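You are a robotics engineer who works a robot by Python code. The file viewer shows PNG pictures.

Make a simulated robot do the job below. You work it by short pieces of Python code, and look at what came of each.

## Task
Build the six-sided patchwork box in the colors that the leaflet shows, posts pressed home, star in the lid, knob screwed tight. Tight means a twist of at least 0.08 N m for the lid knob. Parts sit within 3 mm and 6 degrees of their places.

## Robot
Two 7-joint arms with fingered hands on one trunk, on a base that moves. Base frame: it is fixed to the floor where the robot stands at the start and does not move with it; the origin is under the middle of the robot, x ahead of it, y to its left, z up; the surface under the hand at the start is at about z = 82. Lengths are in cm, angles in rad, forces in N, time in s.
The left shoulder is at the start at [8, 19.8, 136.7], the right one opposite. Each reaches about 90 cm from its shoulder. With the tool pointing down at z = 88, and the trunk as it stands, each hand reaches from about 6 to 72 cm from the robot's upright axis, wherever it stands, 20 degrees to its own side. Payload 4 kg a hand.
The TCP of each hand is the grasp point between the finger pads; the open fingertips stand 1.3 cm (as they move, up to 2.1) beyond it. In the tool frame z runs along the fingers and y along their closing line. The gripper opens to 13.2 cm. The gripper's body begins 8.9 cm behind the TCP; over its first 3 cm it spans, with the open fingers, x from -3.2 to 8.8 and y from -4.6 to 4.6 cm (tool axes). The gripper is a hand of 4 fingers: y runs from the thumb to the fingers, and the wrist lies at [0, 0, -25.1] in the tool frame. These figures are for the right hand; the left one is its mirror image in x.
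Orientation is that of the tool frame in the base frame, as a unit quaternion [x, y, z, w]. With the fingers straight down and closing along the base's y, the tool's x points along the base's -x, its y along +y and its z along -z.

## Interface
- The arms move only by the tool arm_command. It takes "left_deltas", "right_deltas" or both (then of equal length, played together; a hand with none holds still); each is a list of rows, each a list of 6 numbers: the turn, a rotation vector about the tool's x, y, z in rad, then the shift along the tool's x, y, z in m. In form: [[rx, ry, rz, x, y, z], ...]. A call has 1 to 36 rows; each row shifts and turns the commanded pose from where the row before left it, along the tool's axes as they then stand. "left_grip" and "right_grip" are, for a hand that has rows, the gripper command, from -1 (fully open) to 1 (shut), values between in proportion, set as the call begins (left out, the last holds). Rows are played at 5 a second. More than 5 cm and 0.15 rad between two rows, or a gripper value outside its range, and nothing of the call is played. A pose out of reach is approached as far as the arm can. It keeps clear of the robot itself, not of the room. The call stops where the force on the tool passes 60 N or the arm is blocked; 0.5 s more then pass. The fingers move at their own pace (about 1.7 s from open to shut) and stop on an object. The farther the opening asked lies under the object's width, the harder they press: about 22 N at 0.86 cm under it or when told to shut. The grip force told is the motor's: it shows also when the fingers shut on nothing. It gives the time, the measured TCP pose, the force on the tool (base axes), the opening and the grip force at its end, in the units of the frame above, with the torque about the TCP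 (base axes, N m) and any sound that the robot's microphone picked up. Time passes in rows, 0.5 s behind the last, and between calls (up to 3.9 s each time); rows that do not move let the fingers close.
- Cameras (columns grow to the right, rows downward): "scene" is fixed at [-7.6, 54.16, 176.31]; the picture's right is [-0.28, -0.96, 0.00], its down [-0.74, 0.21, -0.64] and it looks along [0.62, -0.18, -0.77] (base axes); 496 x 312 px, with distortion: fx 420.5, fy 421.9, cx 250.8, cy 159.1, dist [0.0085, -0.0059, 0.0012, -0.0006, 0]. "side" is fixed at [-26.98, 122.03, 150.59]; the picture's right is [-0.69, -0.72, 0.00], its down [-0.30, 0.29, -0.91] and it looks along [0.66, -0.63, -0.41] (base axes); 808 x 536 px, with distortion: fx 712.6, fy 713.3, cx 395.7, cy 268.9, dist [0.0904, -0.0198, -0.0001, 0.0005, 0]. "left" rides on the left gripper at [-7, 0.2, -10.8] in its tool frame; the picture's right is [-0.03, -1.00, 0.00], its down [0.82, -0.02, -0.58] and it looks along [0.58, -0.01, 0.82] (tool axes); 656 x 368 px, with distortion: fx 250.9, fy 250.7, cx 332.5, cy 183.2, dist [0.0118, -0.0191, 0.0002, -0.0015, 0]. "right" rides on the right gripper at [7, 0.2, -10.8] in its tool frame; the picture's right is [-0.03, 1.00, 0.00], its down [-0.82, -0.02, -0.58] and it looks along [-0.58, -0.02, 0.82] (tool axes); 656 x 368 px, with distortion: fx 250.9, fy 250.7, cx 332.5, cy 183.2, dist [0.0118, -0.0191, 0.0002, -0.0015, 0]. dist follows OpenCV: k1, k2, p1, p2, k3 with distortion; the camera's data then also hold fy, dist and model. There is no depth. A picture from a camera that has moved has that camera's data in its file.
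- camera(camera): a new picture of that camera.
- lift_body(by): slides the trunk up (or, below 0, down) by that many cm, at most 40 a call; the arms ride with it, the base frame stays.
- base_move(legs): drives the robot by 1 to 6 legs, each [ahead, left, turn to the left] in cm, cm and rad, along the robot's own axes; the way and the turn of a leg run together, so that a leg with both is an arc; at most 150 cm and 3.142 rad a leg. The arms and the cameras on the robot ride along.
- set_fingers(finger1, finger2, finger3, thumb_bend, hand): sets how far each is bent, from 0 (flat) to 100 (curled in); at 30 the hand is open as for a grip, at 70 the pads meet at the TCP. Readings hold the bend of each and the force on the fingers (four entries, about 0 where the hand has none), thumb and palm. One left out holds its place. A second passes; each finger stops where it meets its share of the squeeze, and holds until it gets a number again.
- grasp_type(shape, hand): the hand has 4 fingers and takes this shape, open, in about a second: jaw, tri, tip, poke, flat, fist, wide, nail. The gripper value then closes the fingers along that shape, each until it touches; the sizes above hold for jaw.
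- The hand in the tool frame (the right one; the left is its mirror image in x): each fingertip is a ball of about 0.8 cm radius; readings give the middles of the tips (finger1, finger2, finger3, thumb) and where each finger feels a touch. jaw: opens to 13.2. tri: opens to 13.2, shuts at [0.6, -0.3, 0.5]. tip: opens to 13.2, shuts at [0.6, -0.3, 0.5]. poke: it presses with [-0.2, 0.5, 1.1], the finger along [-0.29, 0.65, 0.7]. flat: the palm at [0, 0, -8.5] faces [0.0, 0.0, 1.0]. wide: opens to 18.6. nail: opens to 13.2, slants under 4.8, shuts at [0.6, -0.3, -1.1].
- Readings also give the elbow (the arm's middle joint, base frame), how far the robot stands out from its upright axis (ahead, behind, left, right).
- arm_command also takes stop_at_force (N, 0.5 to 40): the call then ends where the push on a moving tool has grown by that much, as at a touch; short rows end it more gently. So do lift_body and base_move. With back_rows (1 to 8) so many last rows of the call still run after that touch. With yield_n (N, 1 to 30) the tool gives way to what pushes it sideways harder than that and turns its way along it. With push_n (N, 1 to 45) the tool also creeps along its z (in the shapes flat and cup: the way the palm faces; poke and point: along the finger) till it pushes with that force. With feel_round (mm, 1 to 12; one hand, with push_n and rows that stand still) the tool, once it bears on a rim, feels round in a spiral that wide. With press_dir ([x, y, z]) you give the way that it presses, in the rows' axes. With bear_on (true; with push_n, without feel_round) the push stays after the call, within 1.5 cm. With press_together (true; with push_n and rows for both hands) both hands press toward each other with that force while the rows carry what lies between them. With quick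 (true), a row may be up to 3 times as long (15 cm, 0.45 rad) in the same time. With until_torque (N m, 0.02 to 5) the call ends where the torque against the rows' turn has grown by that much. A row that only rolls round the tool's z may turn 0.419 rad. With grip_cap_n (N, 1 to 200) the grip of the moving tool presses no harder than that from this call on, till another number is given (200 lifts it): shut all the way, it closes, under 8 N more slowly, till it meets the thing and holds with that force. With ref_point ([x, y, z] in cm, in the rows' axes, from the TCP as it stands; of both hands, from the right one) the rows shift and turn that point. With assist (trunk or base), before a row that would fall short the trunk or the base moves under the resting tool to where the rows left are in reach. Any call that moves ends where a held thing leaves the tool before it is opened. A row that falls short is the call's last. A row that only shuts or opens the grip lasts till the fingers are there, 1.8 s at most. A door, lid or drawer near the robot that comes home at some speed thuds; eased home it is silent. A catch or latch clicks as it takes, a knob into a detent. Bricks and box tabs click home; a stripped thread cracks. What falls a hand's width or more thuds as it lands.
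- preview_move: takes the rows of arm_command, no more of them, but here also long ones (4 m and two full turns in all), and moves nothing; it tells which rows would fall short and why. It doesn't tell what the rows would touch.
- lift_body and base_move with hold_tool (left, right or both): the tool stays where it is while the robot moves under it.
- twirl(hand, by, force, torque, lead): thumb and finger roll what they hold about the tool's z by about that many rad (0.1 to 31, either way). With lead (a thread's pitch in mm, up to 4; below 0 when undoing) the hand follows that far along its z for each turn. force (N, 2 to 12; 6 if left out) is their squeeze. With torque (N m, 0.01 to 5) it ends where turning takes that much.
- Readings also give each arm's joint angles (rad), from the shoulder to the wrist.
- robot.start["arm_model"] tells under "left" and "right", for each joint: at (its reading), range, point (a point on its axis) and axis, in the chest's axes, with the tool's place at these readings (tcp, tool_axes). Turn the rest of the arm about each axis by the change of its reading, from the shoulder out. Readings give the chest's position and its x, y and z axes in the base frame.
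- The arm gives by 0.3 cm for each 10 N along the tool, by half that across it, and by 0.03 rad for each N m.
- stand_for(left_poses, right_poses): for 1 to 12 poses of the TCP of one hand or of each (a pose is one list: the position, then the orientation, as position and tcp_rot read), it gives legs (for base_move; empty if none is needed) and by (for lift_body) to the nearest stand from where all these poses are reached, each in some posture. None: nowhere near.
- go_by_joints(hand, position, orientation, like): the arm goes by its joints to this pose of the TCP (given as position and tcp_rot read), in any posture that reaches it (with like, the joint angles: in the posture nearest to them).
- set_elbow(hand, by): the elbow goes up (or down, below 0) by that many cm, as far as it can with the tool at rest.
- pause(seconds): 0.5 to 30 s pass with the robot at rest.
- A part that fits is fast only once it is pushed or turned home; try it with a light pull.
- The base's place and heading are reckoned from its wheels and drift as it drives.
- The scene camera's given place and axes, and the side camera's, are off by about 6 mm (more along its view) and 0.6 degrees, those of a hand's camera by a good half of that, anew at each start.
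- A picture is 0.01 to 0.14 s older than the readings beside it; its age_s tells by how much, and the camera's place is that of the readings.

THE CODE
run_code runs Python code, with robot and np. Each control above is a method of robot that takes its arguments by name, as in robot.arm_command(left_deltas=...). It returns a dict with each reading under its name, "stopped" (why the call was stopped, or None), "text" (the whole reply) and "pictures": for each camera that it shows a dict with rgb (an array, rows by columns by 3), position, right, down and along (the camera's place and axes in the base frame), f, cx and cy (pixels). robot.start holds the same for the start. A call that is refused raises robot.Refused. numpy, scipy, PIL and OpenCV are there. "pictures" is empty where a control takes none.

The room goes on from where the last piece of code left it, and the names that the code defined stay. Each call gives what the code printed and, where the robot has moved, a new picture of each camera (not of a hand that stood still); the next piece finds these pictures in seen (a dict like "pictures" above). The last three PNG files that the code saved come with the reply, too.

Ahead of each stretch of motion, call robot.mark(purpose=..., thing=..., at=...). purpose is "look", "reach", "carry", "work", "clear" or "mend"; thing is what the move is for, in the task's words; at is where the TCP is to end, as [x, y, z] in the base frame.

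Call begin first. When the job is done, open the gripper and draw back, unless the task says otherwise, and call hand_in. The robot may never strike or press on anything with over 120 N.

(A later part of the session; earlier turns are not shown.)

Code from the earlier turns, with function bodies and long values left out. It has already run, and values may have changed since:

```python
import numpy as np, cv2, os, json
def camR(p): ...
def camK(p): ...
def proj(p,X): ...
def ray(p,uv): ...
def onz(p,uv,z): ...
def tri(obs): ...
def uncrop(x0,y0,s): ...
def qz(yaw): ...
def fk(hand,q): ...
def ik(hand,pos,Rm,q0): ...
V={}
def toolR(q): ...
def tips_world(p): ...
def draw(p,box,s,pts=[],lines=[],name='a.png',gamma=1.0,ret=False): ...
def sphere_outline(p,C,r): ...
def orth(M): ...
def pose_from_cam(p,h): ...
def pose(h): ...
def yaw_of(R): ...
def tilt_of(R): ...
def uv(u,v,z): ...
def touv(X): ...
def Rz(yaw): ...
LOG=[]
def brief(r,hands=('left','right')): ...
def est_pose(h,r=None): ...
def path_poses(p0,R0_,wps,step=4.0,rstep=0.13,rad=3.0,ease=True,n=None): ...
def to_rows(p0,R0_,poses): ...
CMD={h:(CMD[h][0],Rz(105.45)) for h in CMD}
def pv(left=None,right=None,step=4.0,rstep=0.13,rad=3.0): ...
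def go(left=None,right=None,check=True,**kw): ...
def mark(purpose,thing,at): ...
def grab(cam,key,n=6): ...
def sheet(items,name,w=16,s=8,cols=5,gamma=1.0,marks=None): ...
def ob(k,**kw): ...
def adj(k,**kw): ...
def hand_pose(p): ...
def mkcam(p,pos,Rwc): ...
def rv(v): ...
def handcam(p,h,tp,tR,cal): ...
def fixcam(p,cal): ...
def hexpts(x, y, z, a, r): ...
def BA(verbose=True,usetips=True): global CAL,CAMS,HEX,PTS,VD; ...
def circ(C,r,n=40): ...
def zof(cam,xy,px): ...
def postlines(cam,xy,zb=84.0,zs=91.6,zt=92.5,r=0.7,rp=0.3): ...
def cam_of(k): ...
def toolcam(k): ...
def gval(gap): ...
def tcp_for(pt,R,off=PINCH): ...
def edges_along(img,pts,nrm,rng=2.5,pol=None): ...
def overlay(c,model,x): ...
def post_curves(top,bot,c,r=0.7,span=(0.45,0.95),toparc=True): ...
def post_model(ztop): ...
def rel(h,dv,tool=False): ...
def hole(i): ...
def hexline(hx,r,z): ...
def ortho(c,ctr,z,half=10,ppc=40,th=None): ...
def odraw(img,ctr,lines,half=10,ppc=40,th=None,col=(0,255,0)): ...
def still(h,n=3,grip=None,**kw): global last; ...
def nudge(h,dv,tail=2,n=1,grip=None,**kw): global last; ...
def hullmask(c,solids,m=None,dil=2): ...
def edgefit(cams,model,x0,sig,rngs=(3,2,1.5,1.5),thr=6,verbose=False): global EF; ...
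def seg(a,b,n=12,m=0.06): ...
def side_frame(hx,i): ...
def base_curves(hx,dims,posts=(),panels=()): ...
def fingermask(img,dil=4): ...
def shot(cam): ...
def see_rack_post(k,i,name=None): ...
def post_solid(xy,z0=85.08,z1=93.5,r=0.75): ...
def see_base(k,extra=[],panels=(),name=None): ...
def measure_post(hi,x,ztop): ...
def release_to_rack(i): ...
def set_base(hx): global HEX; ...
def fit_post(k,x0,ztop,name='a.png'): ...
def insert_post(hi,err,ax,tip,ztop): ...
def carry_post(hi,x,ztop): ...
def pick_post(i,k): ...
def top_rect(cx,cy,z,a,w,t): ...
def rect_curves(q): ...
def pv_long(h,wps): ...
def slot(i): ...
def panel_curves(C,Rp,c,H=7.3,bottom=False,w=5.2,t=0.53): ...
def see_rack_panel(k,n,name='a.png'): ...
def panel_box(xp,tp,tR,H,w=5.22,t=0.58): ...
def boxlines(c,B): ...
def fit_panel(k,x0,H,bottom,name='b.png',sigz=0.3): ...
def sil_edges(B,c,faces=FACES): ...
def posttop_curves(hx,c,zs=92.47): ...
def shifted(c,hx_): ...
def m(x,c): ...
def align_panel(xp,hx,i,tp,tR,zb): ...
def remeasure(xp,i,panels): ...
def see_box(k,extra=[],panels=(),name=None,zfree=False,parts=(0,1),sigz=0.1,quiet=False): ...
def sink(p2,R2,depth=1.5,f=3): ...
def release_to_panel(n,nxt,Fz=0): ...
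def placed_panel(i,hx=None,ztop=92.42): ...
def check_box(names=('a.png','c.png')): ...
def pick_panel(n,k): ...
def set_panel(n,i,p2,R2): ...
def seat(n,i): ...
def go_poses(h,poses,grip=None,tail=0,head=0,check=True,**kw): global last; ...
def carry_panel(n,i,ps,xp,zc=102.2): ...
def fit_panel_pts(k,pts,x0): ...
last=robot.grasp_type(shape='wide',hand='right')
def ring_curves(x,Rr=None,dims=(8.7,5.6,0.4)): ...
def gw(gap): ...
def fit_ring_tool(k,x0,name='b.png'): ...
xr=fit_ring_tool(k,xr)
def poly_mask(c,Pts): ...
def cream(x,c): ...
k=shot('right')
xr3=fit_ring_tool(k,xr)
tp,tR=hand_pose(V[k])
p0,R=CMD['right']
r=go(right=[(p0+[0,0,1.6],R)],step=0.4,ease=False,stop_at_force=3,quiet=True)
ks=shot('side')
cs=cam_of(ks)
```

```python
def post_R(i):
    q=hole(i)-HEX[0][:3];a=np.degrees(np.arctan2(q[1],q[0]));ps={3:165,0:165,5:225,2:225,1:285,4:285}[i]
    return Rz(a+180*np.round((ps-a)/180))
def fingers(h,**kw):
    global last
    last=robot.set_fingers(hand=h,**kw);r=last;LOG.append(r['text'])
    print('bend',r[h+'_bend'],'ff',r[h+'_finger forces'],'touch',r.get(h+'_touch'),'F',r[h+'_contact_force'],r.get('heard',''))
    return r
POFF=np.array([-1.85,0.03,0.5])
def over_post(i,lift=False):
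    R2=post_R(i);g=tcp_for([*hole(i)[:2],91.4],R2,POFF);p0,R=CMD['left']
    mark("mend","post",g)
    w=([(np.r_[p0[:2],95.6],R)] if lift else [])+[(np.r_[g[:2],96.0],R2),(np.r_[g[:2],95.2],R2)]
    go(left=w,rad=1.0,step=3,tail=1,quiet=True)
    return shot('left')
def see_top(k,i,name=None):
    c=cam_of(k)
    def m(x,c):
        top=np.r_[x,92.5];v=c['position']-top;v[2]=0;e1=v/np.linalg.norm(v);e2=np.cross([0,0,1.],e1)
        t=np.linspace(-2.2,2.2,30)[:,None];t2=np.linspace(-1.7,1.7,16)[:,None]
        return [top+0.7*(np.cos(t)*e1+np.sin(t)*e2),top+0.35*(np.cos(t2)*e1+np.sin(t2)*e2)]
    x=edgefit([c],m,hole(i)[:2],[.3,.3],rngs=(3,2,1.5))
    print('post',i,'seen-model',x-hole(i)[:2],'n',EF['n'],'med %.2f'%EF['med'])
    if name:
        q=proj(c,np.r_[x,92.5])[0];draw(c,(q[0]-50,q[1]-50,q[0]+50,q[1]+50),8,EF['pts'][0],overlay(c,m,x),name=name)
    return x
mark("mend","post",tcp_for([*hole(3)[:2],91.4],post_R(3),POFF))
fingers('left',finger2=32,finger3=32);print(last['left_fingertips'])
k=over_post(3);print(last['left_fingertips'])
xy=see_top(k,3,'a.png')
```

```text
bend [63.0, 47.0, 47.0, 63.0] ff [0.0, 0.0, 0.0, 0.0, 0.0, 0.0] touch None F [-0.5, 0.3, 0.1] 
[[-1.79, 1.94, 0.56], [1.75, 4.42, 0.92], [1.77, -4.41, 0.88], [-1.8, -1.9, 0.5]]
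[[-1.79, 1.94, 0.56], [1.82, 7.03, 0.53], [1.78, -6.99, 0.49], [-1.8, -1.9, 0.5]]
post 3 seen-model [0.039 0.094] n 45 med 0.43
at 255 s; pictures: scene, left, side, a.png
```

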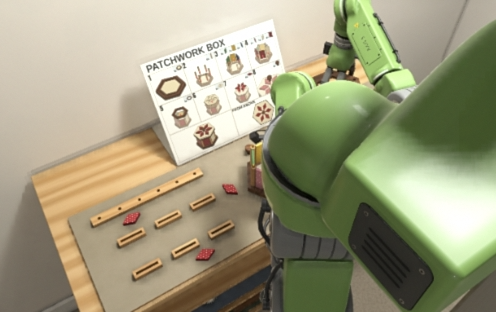

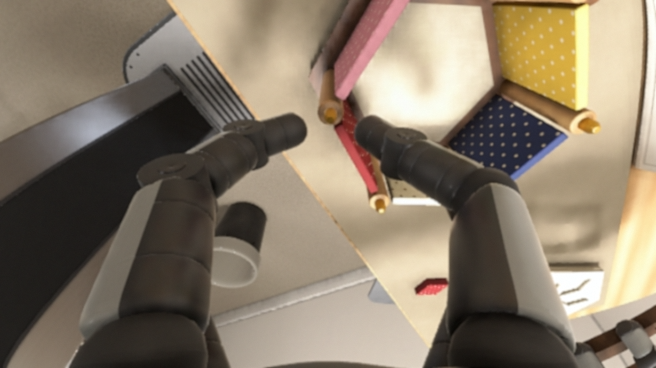

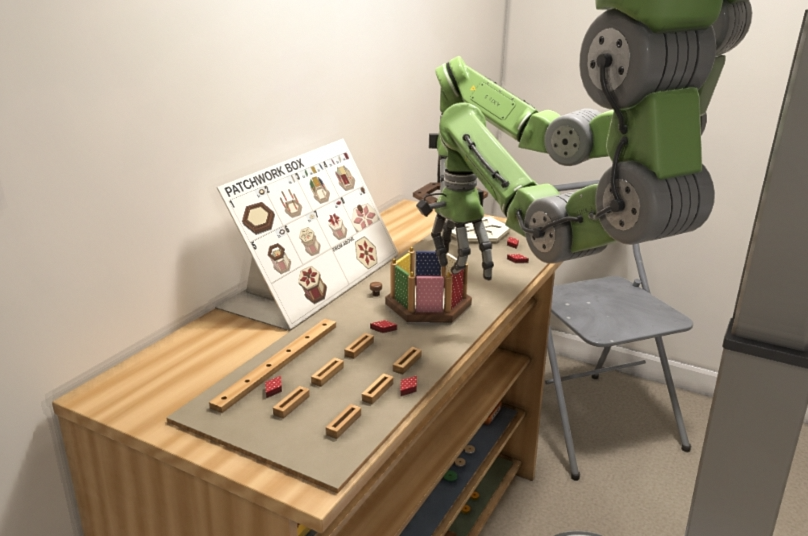

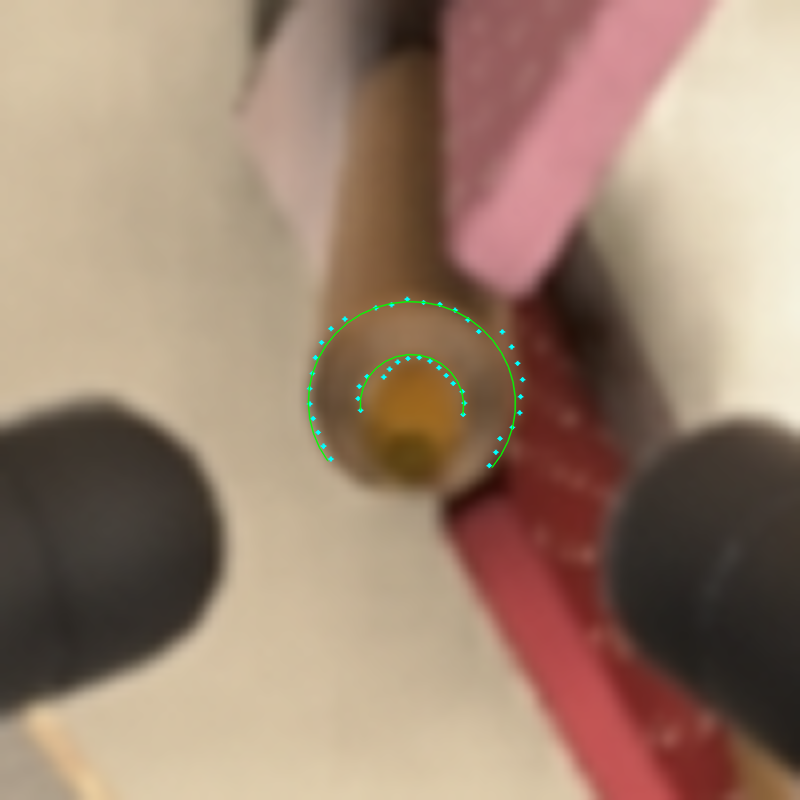

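```python
def grip_post(i,k,xy):
    tp,tR=hand_pose(V[k]);dl=tcp_for([*xy,91.4],tR,POFF)-tp;print('move',dl);assert np.abs(dl[:2]).max()<0.45
    p,R=CMD['left'];g=p+dl
    r=go(left=[(np.r_[g[:2],p[2]-0.8],R),(g,R)],step=0.6,rad=0.2,ease=False,stop_at_force=2.5,quiet=True,grip_cap_n=15)
    assert not r['stopped'],r['stopped']
    k=shot('left');xy=see_top(k,i,'a.png');tp,tR=hand_pose(V[k]);a=tR.T@(np.r_[xy,92.5]-tp);print('top in tool',a)
    if np.hypot(a[0]-POFF[0],a[1]-POFF[1])>0.16: go(left=[rel('left',[a[0]-POFF[0],a[1]-POFF[1],0],True)],quiet=True,check=False)
    r=fingers('left',finger1=73,thumb_bend=73)
    return a
a=grip_post(3,k,xy)
```

```text
move [ 0.002  0.016 -3.281]
post 3 seen-model [0.099 0.049] n 46 med 0.40
top in tool [-1.858  0.013 -0.624]
bend [64.0, 32.0, 32.0, 70.0] ff [6.6, 0.0, 0.0, 0.0, 6.7, 0.0] touch [[-1.79, 1.22, 0.47], None, None, [-1.85, -0.21, 0.47]] F [0.4, 0.0, 1.2]
at 258 s; pictures: scene, left, side, a.png
```

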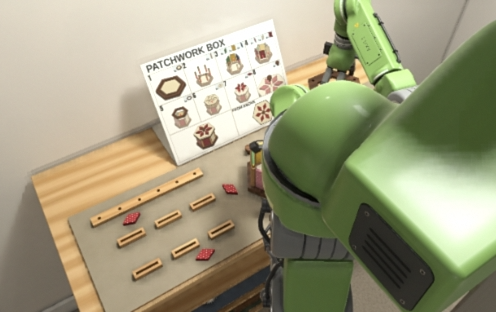

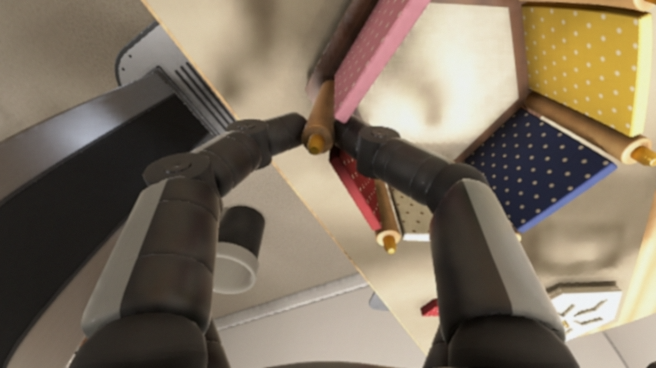

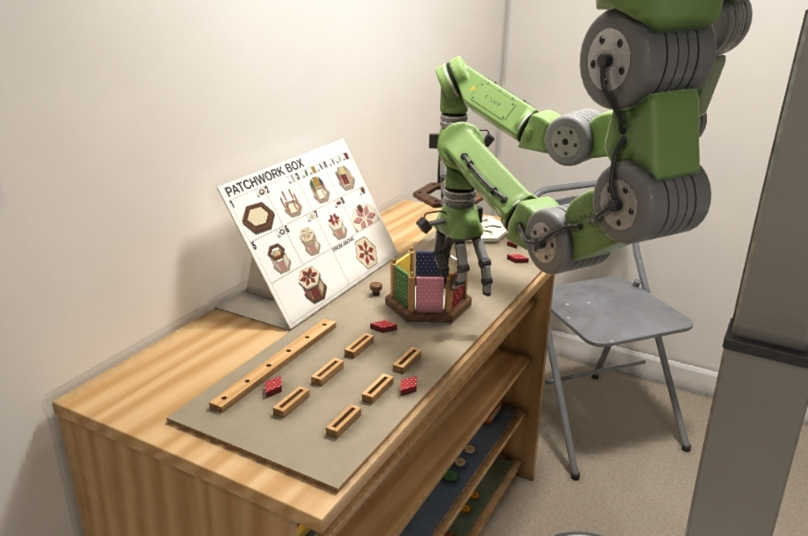

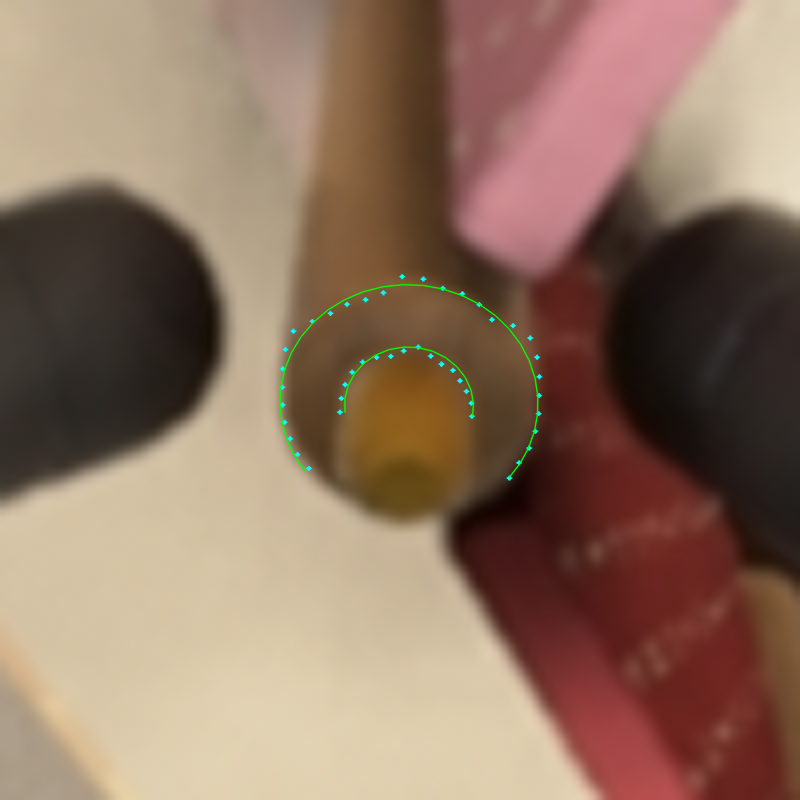

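```python
k=shot('left');ztop=a[2]
def tilt_by_touch(a):
    T=last['left_touch'];ty=(T[0][1]+T[3][1])/2
    return (ty-a[1])/(a[2]+7.45-0.47)
th=tilt_by_touch(a);print('tilt',np.degrees(th))
x=fit_post(k,[-1.85,0.5,-1.85,0.05],ztop,'b.png')
def upright(a,th):
    p,R=CMD['left'];foot=np.array([a[0],a[1],a[2]+7.45])
    R2=R@rv([-th,0,0]);return p+R@foot-R2@foot,R2
p2,R2=upright(a,th);print(p2-CMD['left'][0],CMD['left'][1].T@(p2-CMD['left'][0]))
go(left=[(p2,R2)],n=3,ease=False,check=False,grip_cap_n=200,tail=2)
r=fingers('left',finger1=73,thumb_bend=73)
```

```text
tilt 4.436302847834171
post fit [-1.833  0.593 -1.912  0.475] med 0.41 n 58
[ 0.51  -0.136 -0.021] [ 0.    -0.528  0.021]
left rows 3 cmd [54.668 27.009 91.898] est-cmd [ 0.062 -0.019 -0.064] yaw 165.38 tilt [-4.166  1.311]
t=259.4 stopped=None
 left pos [54.71, 26.96, 91.8] F [-0.4, -0.2, 1.8] T [-0.01, 0.03, 0.04] gap 1.04 gf 6.9 ff [7.0, 0.0, 0.0, 0.0, 6.8, 0.0]
  left_mean force: [-0.2, 0.1, 1.42]
  left_touch: [[-1.74, 1.15, 0.53], None, None, [-1.88, -0.15, 0.56]]
  right_mean force: [-0.41, 0.06, -0.87]
  right_touch: [[1.88, 7.48, -0.04], [-1.81, 7.43, -0.02], [-1.8, -7.52, -0.07], [1.75, -7.39, -0.05]]
  left joints allow a turn about the tool's z of: [2.269, -4.189]
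bend [62.0, 32.0, 32.0, 73.0] ff [9.6, 0.1, 0.1, 0.1, 13.9, 0.0] touch [[-1.74, 1.6, 0.6], None, None, [-1.83, 0.18, 0.38]] F [3.8, -1.2, 0.0] snap
at 261 s; pictures: scene, left, side, b.png
```

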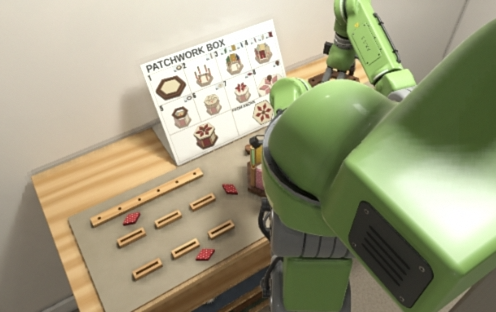

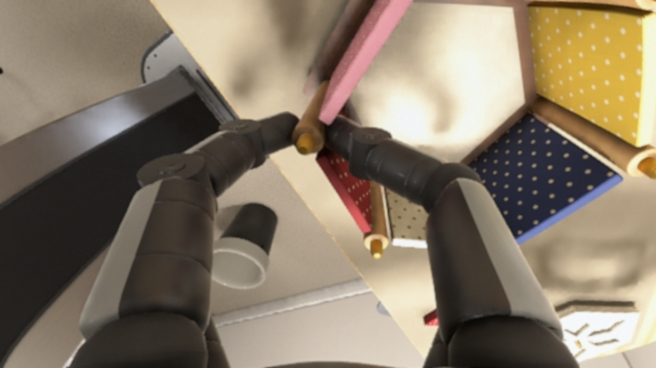

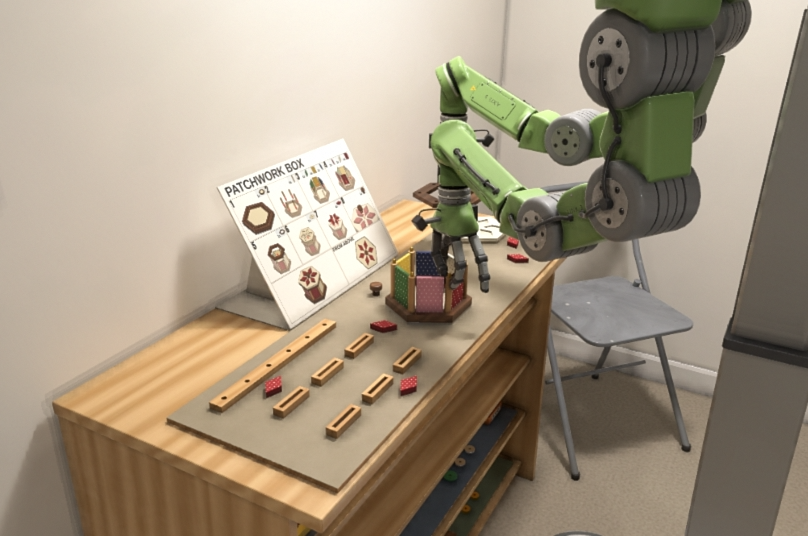

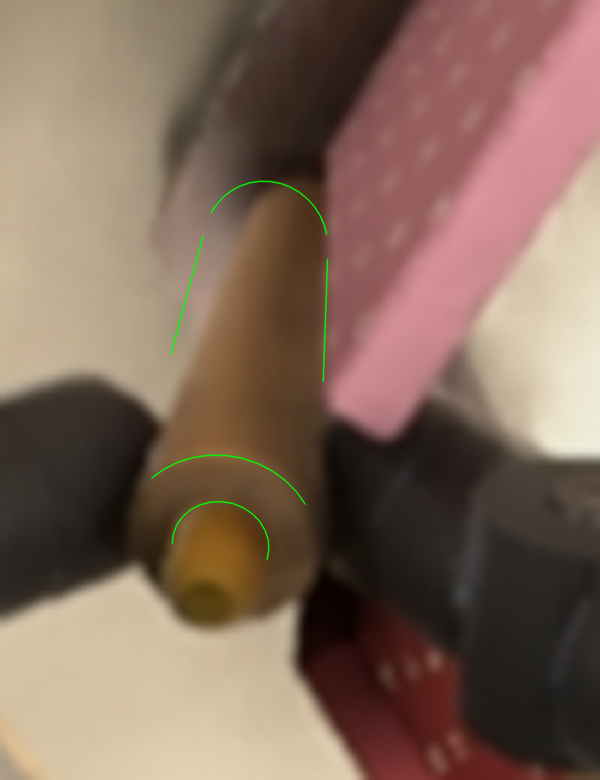

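```python
r=fingers('left',finger1=73,thumb_bend=70)
print(r['left_fingertips'],r['left_torque'])
```

```text
bend [65.0, 32.0, 32.0, 70.0] ff [7.0, 0.0, 0.0, 0.1, 4.0, 0.1] touch [[-1.76, 1.03, 0.58], None, None, [-1.9, -0.4, 0.55]] F [-2.8, 0.1, 1.0] 
[[-1.78, 1.66, 0.65], [1.82, 7.03, 0.53], [1.78, -6.99, 0.49], [-1.76, -1.02, 0.59]] [0.0, 0.05, 0.08]
at 262 s; pictures: scene, left, side
```

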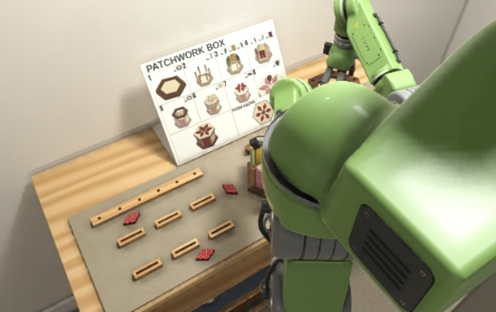

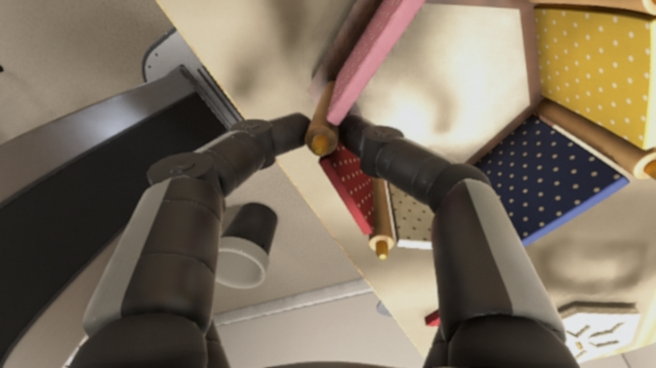

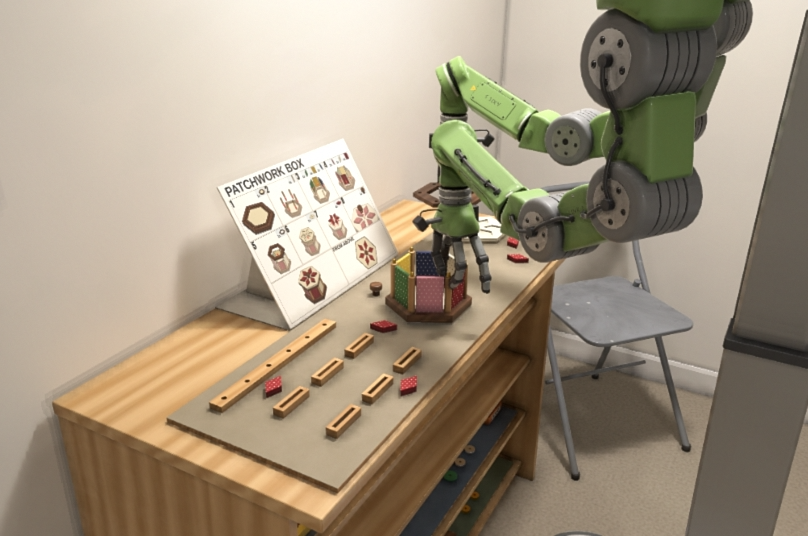

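```python
def press_and_test(i,n=11):
    p,R=CMD['left']
    r=still('left',4,push_n=n,press_dir=[float(t) for t in R.T@[0,0,-1.]]);F=r['left_contact_force'];e=est_pose('left')[0]
    print('post',i,'push F',F,'z %.2f'%e[2],'heard',r.get('heard'),r['stopped'],r['left_finger forces'],r['left_touch'])
    h=str(r.get('heard'))
    CMD['left']=(np.r_[p[:2],e[2]-F[2]/17],R)
    r=nudge('left',[0,0,(F[2]+2.2)/17],n=2,tail=3)
    return h+str(r.get('heard')),r['left_mean force'][2]
go(left=[rel('left',[0,0.24,0],True)],check=False,quiet=True);print(last['left_contact_force'])
print(press_and_test(3))
```

```text
[2.1, -0.8, -0.4]
post 3 push F [-1.4, 0.4, 2.9] z 91.08 heard None None [8.2, 0.1, 0.0, 0.0, 7.3, 0.0] [[-1.81, 1.0, 0.48], None, None, [-1.88, -0.38, 0.57]]
left nudge [0.  0.  0.3] est [54.387 27.041 91.146] F [-2.7, -0.4, -1.1] mean [0.56, -1.23, 0.06] T [-0.03, 0.03, 0.07] stop None 
('NoneNone', 0.06)
at 265 s; pictures: scene, left, side
```

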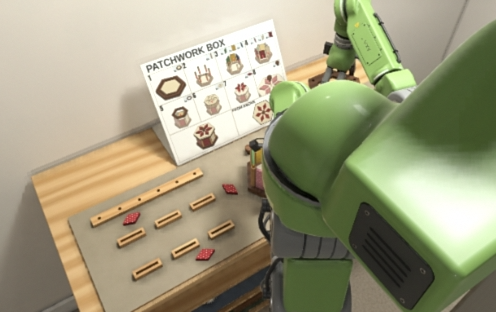

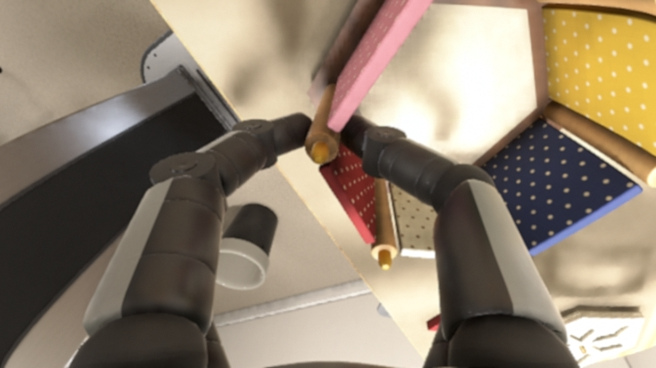

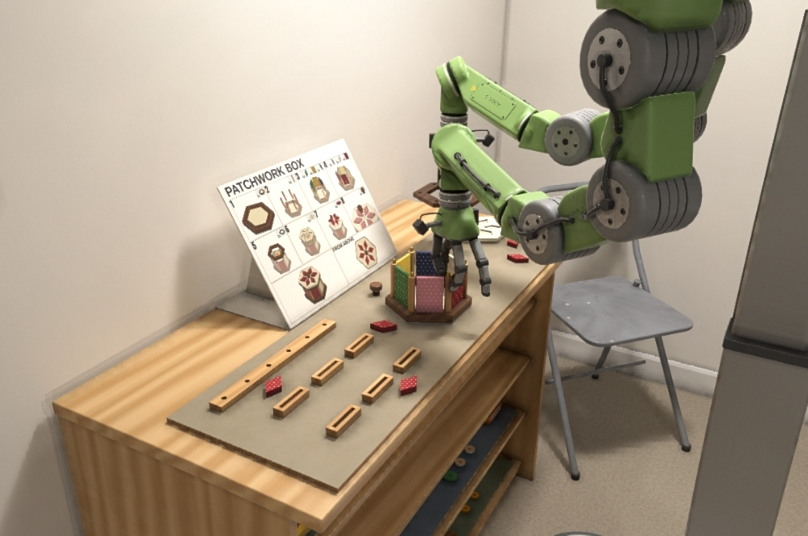

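```python
r=fingers('left',finger1=60,thumb_bend=64)
p0,R=CMD['left']
mark("clear","post",np.r_[p0[:2],95.6])
r=go(left=[(np.r_[p0[:2],95.6],R)],step=1.5,quiet=True);print(r.get('heard'))
r=fingers('left',finger1=69.3,thumb_bend=69.3)
k=over_post(0);print(last['left_fingertips'],last['left_bend'])
xy=see_top(k,0,'a.png')
ks=shot('side');cs=cam_of(ks)
draw(cs,(380,235,485,330),11,[],sum([postlines(cs,q_,85.08,92.47,93.47)[1:] for q_ in hexpts(*HEX[0])],[]),name='c.png',gamma=0.8)
```

```text
bend [60.0, 32.0, 32.0, 63.0] ff [0.0, 0.1, 0.0, 0.0, 0.1, 0.0] touch None F [0.6, -0.2, 0.4] 
None
bend [68.0, 32.0, 32.0, 69.0] ff [0.0, 0.0, 0.1, 0.1, 0.0, 0.0] touch None F [0.4, -0.1, 0.5] 
[[-1.77, 1.0, 0.48], [1.82, 7.03, 0.53], [1.78, -6.99, 0.49], [-1.86, -0.93, 0.48]] [69.0, 32.0, 32.0, 69.0]
post 0 seen-model [-0.01  -0.132] n 44 med 0.55
at 271 s; pictures: scene, left, side, a.png, c.png
```

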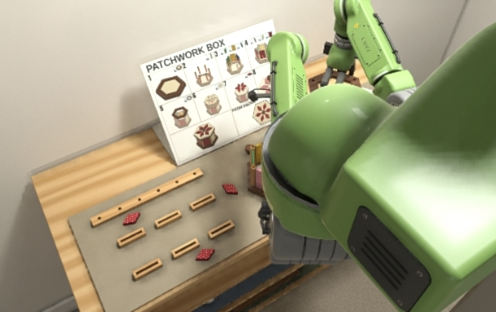

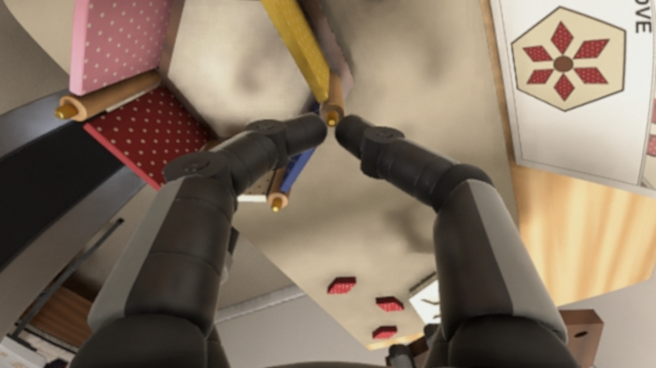

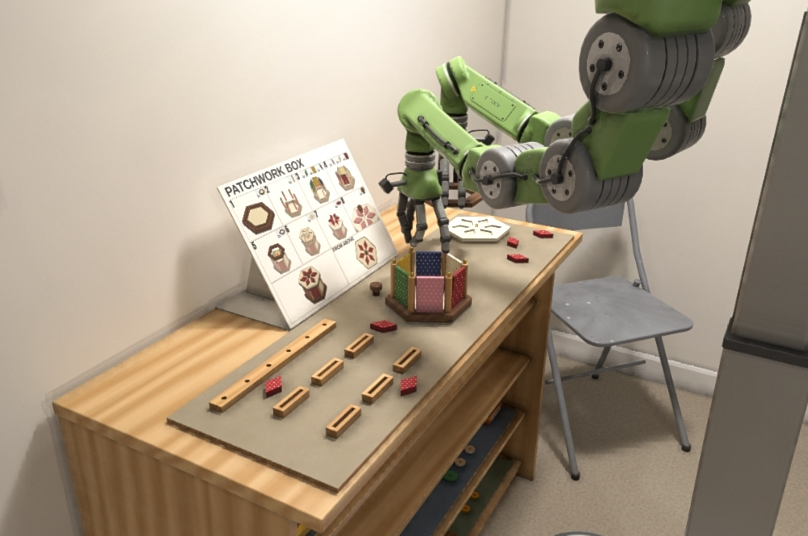

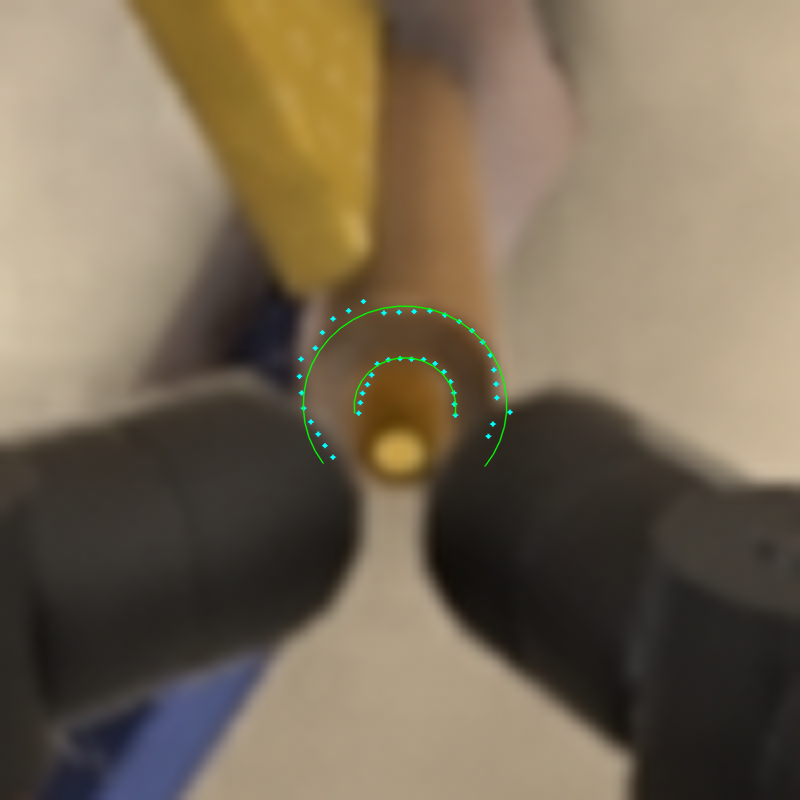

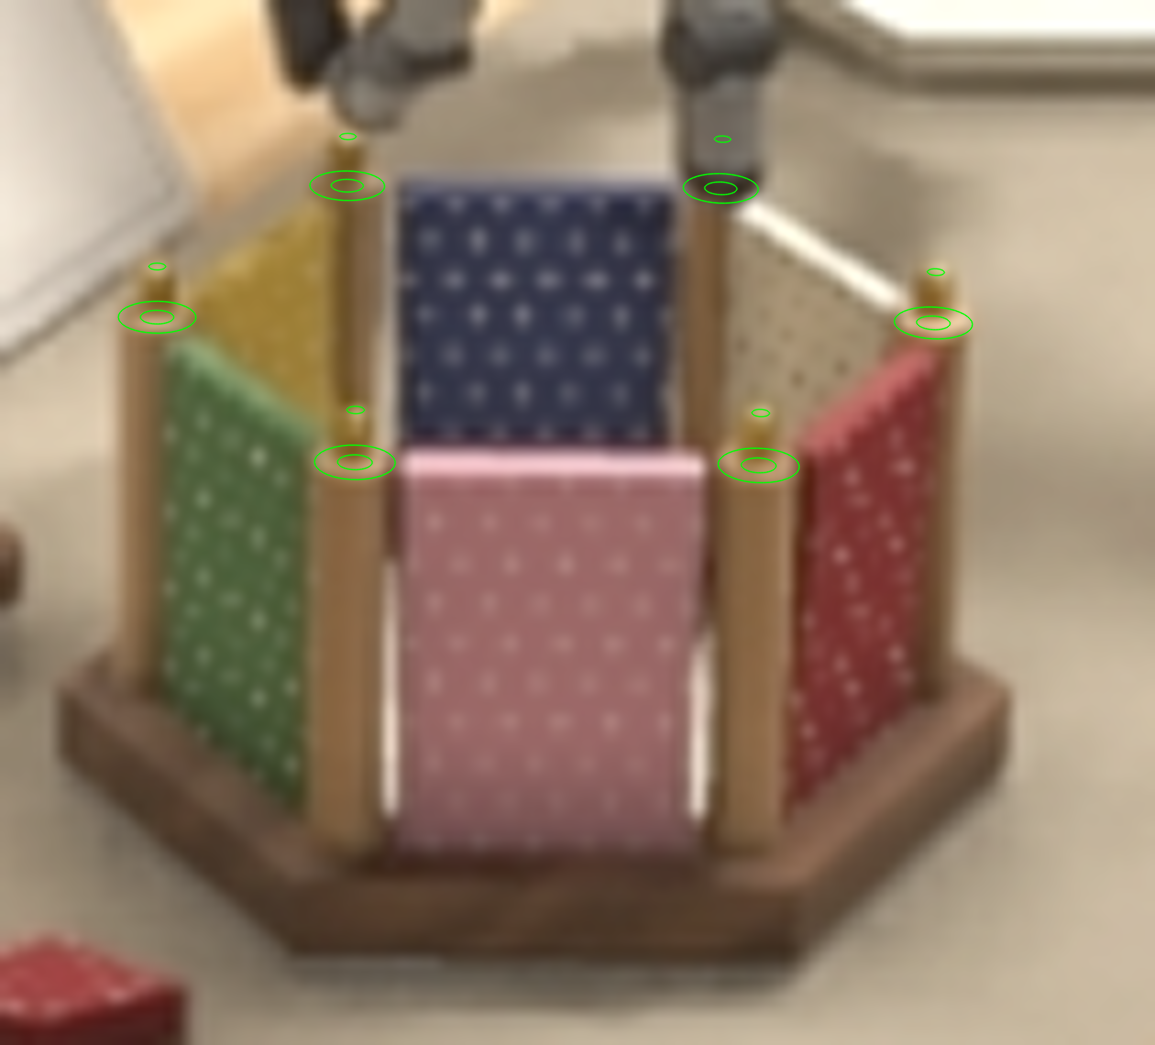

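```python
r=fingers('left',finger1=68.5,thumb_bend=68.5);print(r['left_fingertips'])
POFF=np.array([-1.85,0.0,0.5])
def press_top(i,k,xy,n=13):
    tp,tR=hand_pose(V[k]);dl=tcp_for([*xy,93.3],tR,POFF)-tp;print('move',dl);assert np.abs(dl[:2]).max()<0.45
    p,R=CMD['left'];g=p+dl
    r=go(left=[(np.r_[g[:2],p[2]-0.3],R),(g-[0,0,0.6],R)],step=0.35,rad=0.05,ease=False,stop_at_force=3,quiet=True)
    h=[r.get('heard')];print('touch z %.2f'%est_pose('left')[0][2],bool(r['stopped']),r['left_contact_force'],r.get('left_touch'),h)
    assert r['stopped']
    p,R=CMD['left']
    r=still('left',4,push_n=n);F=r['left_contact_force'];e=est_pose('left')[0];h.append(r.get('heard'))
    print('post',i,'push F',F,'z %.2f'%e[2],'heard',h,r['left_finger forces'],r.get('left_touch'),r['left_bend'])
    CMD['left']=(np.r_[p[:2],e[2]-F[2]/17],R)
    return h
h0=press_top(0,k,xy)
```

```text
bend [68.0, 32.0, 32.0, 67.0] ff [0.1, 0.0, 0.0, 0.0, 0.0, 0.0] touch None F [0.0, 0.1, 0.9] 
[[-1.87, 1.08, 0.59], [1.82, 7.03, 0.53], [1.78, -6.99, 0.49], [-1.78, -1.07, 0.54]]
move [ 0.033 -0.215 -1.505]
touch z 93.37 True [-1.9, 0.3, 2.3] [[-1.86, 0.86, 1.04], None, None, [-1.86, -0.47, 0.93]] ['snap']
post 0 push F [-0.5, 0.0, -0.5] z 92.53 heard ['snap', None] [3.7, 0.0, 0.0, 0.0, 2.9, 0.1] [[-1.99, 0.67, 0.7], None, None, [-1.91, -0.72, 0.61]] [66.0, 32.0, 32.0, 69.0]
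at 275 s; pictures: scene, left, side
```

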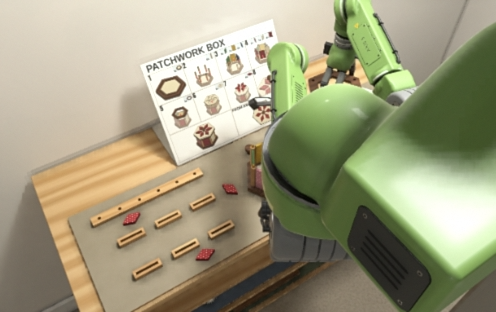

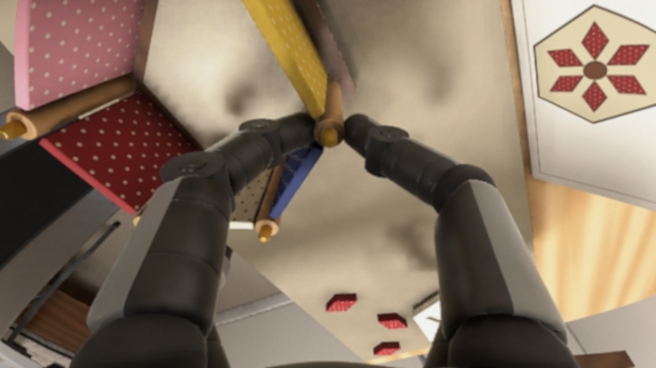

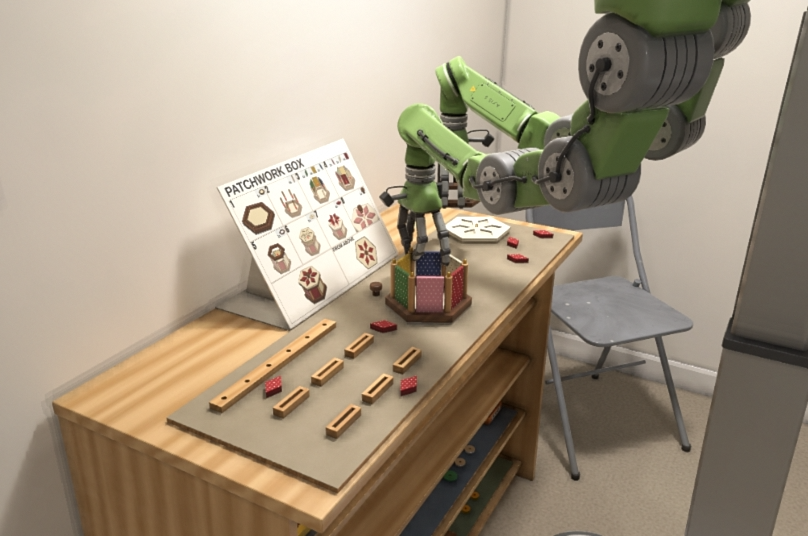

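```python
import inspect
k=shot('side'); k2=shot('left')
print(k,k2)
from PIL import Image
Image.fromarray(V[k]['rgb']).save('/tmp/a_side.png'); Image.fromarray(V[k2]['rgb']).save('/tmp/a_left.png')
```

```text
side191 L192
at 275 s; pictures: a_side.png, a_left.png
```

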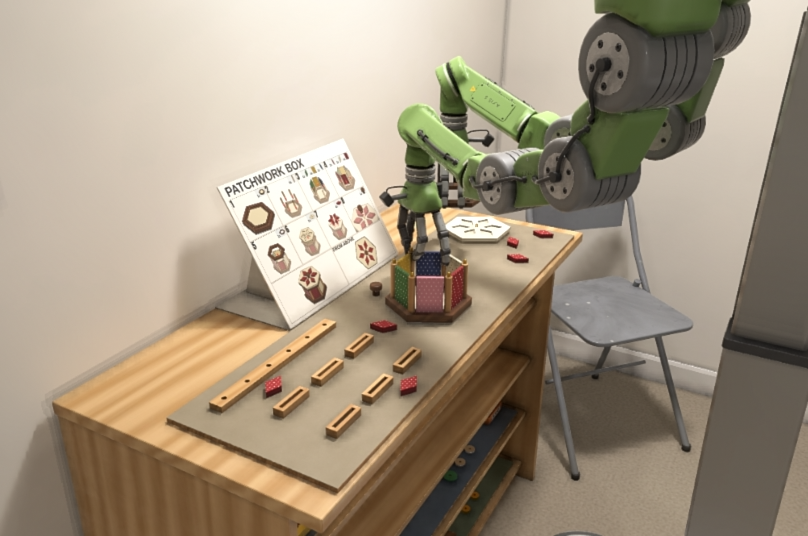

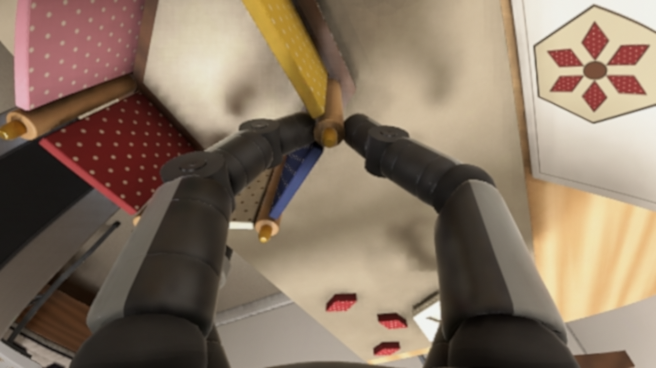

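```python
mark("mend","post",rel('left',[0,0,3])[0])
r=fingers('left',finger1=63,thumb_bend=63)
def over_post2(i,lift=False,close=False):
    R2=post_R(i);g=tcp_for([*hole(i)[:2],91.4],R2,POFF);p0,R=CMD['left']
    mark("mend","post",g)
    w=([(np.r_[p0[:2],95.8],R)] if lift else [])+[(np.r_[g[:2],96.0],R2),(np.r_[g[:2],95.2],R2)]
    go(left=w,rad=1.0,step=3,tail=0 if close else 1,quiet=True)
    if close: fingers('left',finger1=68.5,thumb_bend=68.5)
    return shot('left')
k=over_post2(5,lift=True,close=True)
print(last.get('heard'),last['left_fingertips'])
xy=see_top(k,5,'a.png')
```

```text
bend [63.0, 32.0, 32.0, 63.0] ff [0.0, 0.1, 0.1, 0.0, 0.1, 0.0] touch None F [-0.2, 0.6, 0.4] 
bend [68.0, 32.0, 32.0, 68.0] ff [0.0, 0.0, 0.0, 0.0, 0.0, 0.0] touch None F [-0.4, -0.2, -0.6] 
None [[-1.8, 1.11, 0.62], [1.82, 7.03, 0.53], [1.78, -6.99, 0.49], [-1.77, -1.08, 0.48]]
post 5 seen-model [ 0.099 -0.089] n 45 med 0.33
at 280 s; pictures: scene, left, side, a.png
```

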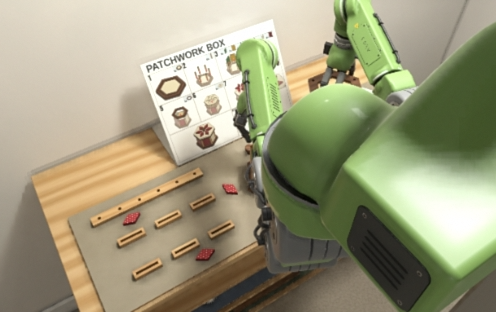

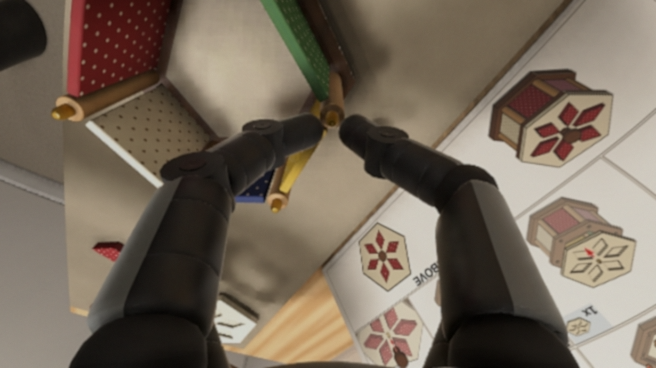

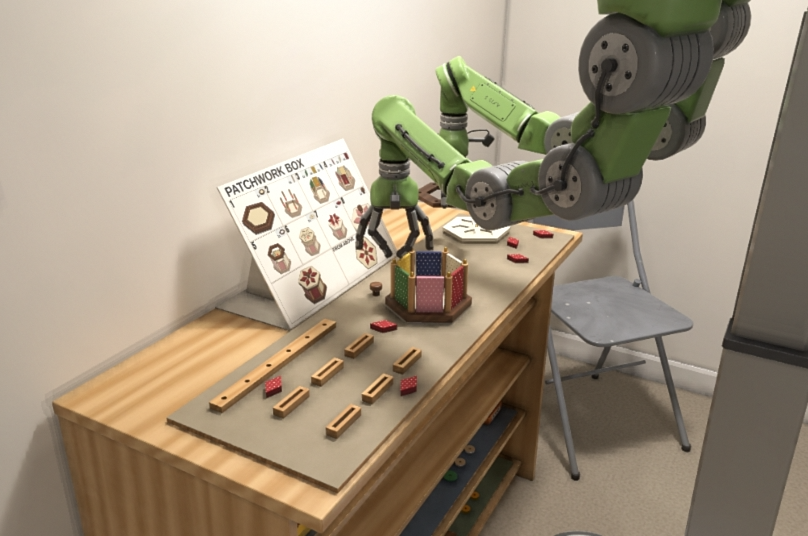

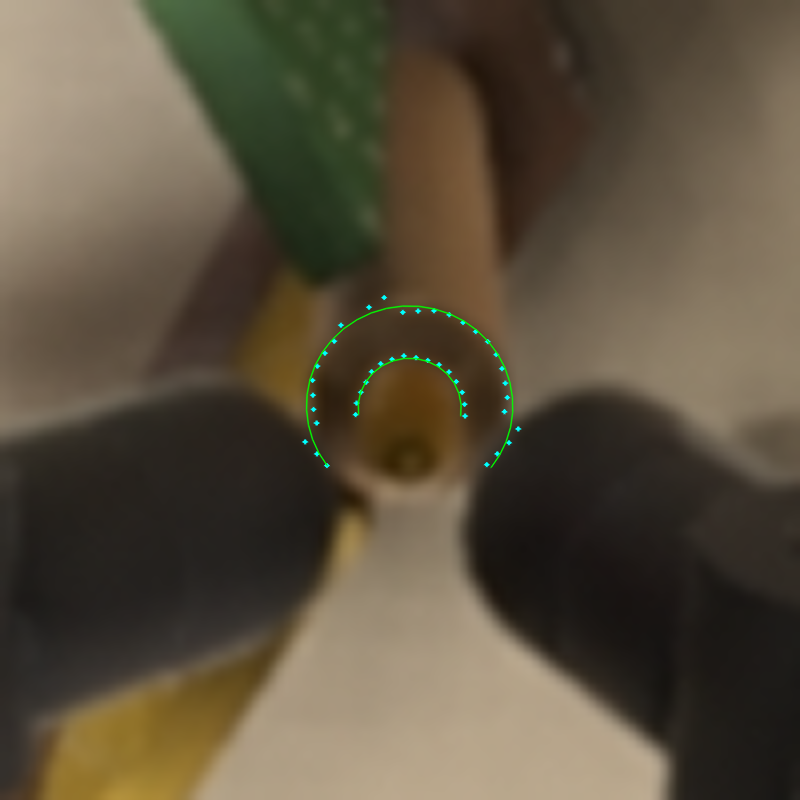

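```python
def press_top2(i,k,xy,f=3):
    tp,tR=hand_pose(V[k]);dl=tcp_for([*xy,93.3],tR,POFF)-tp;print('move',dl);assert np.abs(dl[:2]).max()<0.45
    p,R=CMD['left'];g=p+dl
    mark("mend","post",g)
    r=go(left=[(np.r_[g[:2],p[2]-0.3],R),(g-[0,0,0.6],R)],step=0.35,rad=0.05,ease=False,stop_at_force=f,quiet=True)
    print('post',i,'touch z %.2f'%est_pose('left')[0][2],r['stopped'],r['left_contact_force'],r.get('left_touch'),r['left_finger forces'],r['left_bend'],'HEARD',r.get('heard'))
    return r
r=press_top2(5,k,xy)
```

```text
move [ 0.156 -0.054 -1.323]
post 5 touch z 93.48 stopped in row 6 (left hand): the force on the tool changed by as much as was asked; the commanded pose now lies on the row's line, as far along as the tool got [0.1, -0.4, 0.4] [[-1.93, 0.62, 0.97], None, None, [-1.93, -0.57, 0.9]] [0.4, 0.0, 0.0, 0.1, 0.6, 0.0] [68.0, 32.0, 32.0, 68.0] HEARD None
at 282 s; pictures: scene, left, side
```

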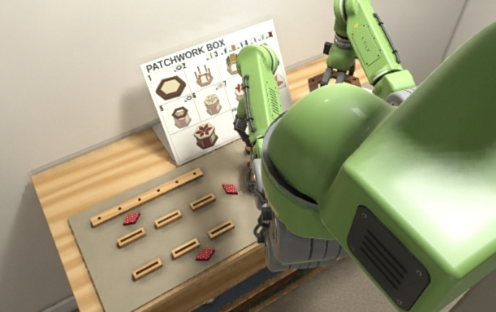

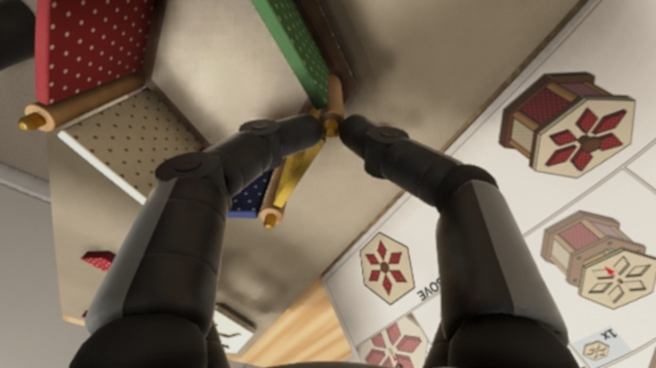

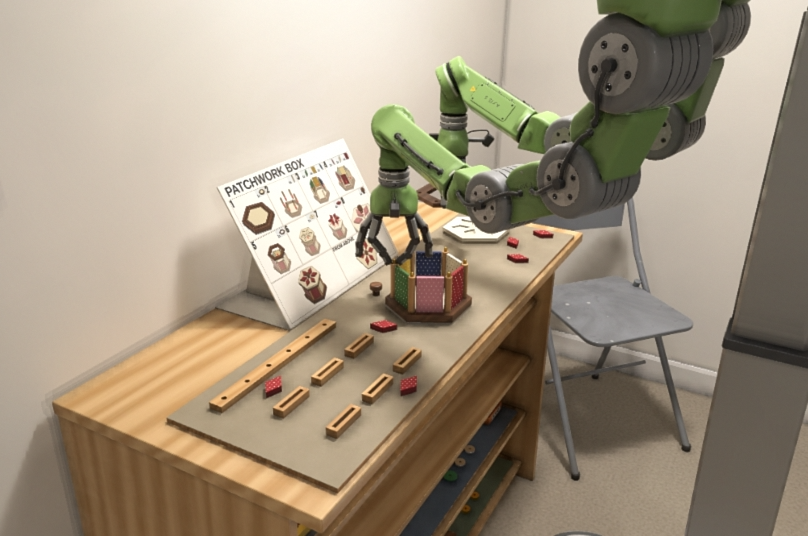

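```python
r=nudge('left',[0,0,-0.35],n=2,tail=1,stop_at_force=5)
print(r['left_finger forces'],r.get('left_touch'),r['left_bend'],r['left_fingertips'])
```

```text
left nudge [ 0.    0.   -0.35] est [67.714 30.717 93.504] F [-0.2, -0.5, 0.9] mean None T [0.03, -0.01, -0.01] stop stopped in row 2 (left hand): the held thing left the tool; the commanded pose is now the measured one pop
[0.3, 0.0, 0.0, 0.0, 0.9, 0.1] [None, None, None, [-1.9, -0.59, 1.06]] [67.0, 32.0, 32.0, 69.0] [[-1.84, 1.23, 0.56], [1.82, 7.03, 0.53], [1.78, -6.99, 0.49], [-1.88, -1.06, 0.55]]
at 283 s; pictures: scene, side
```

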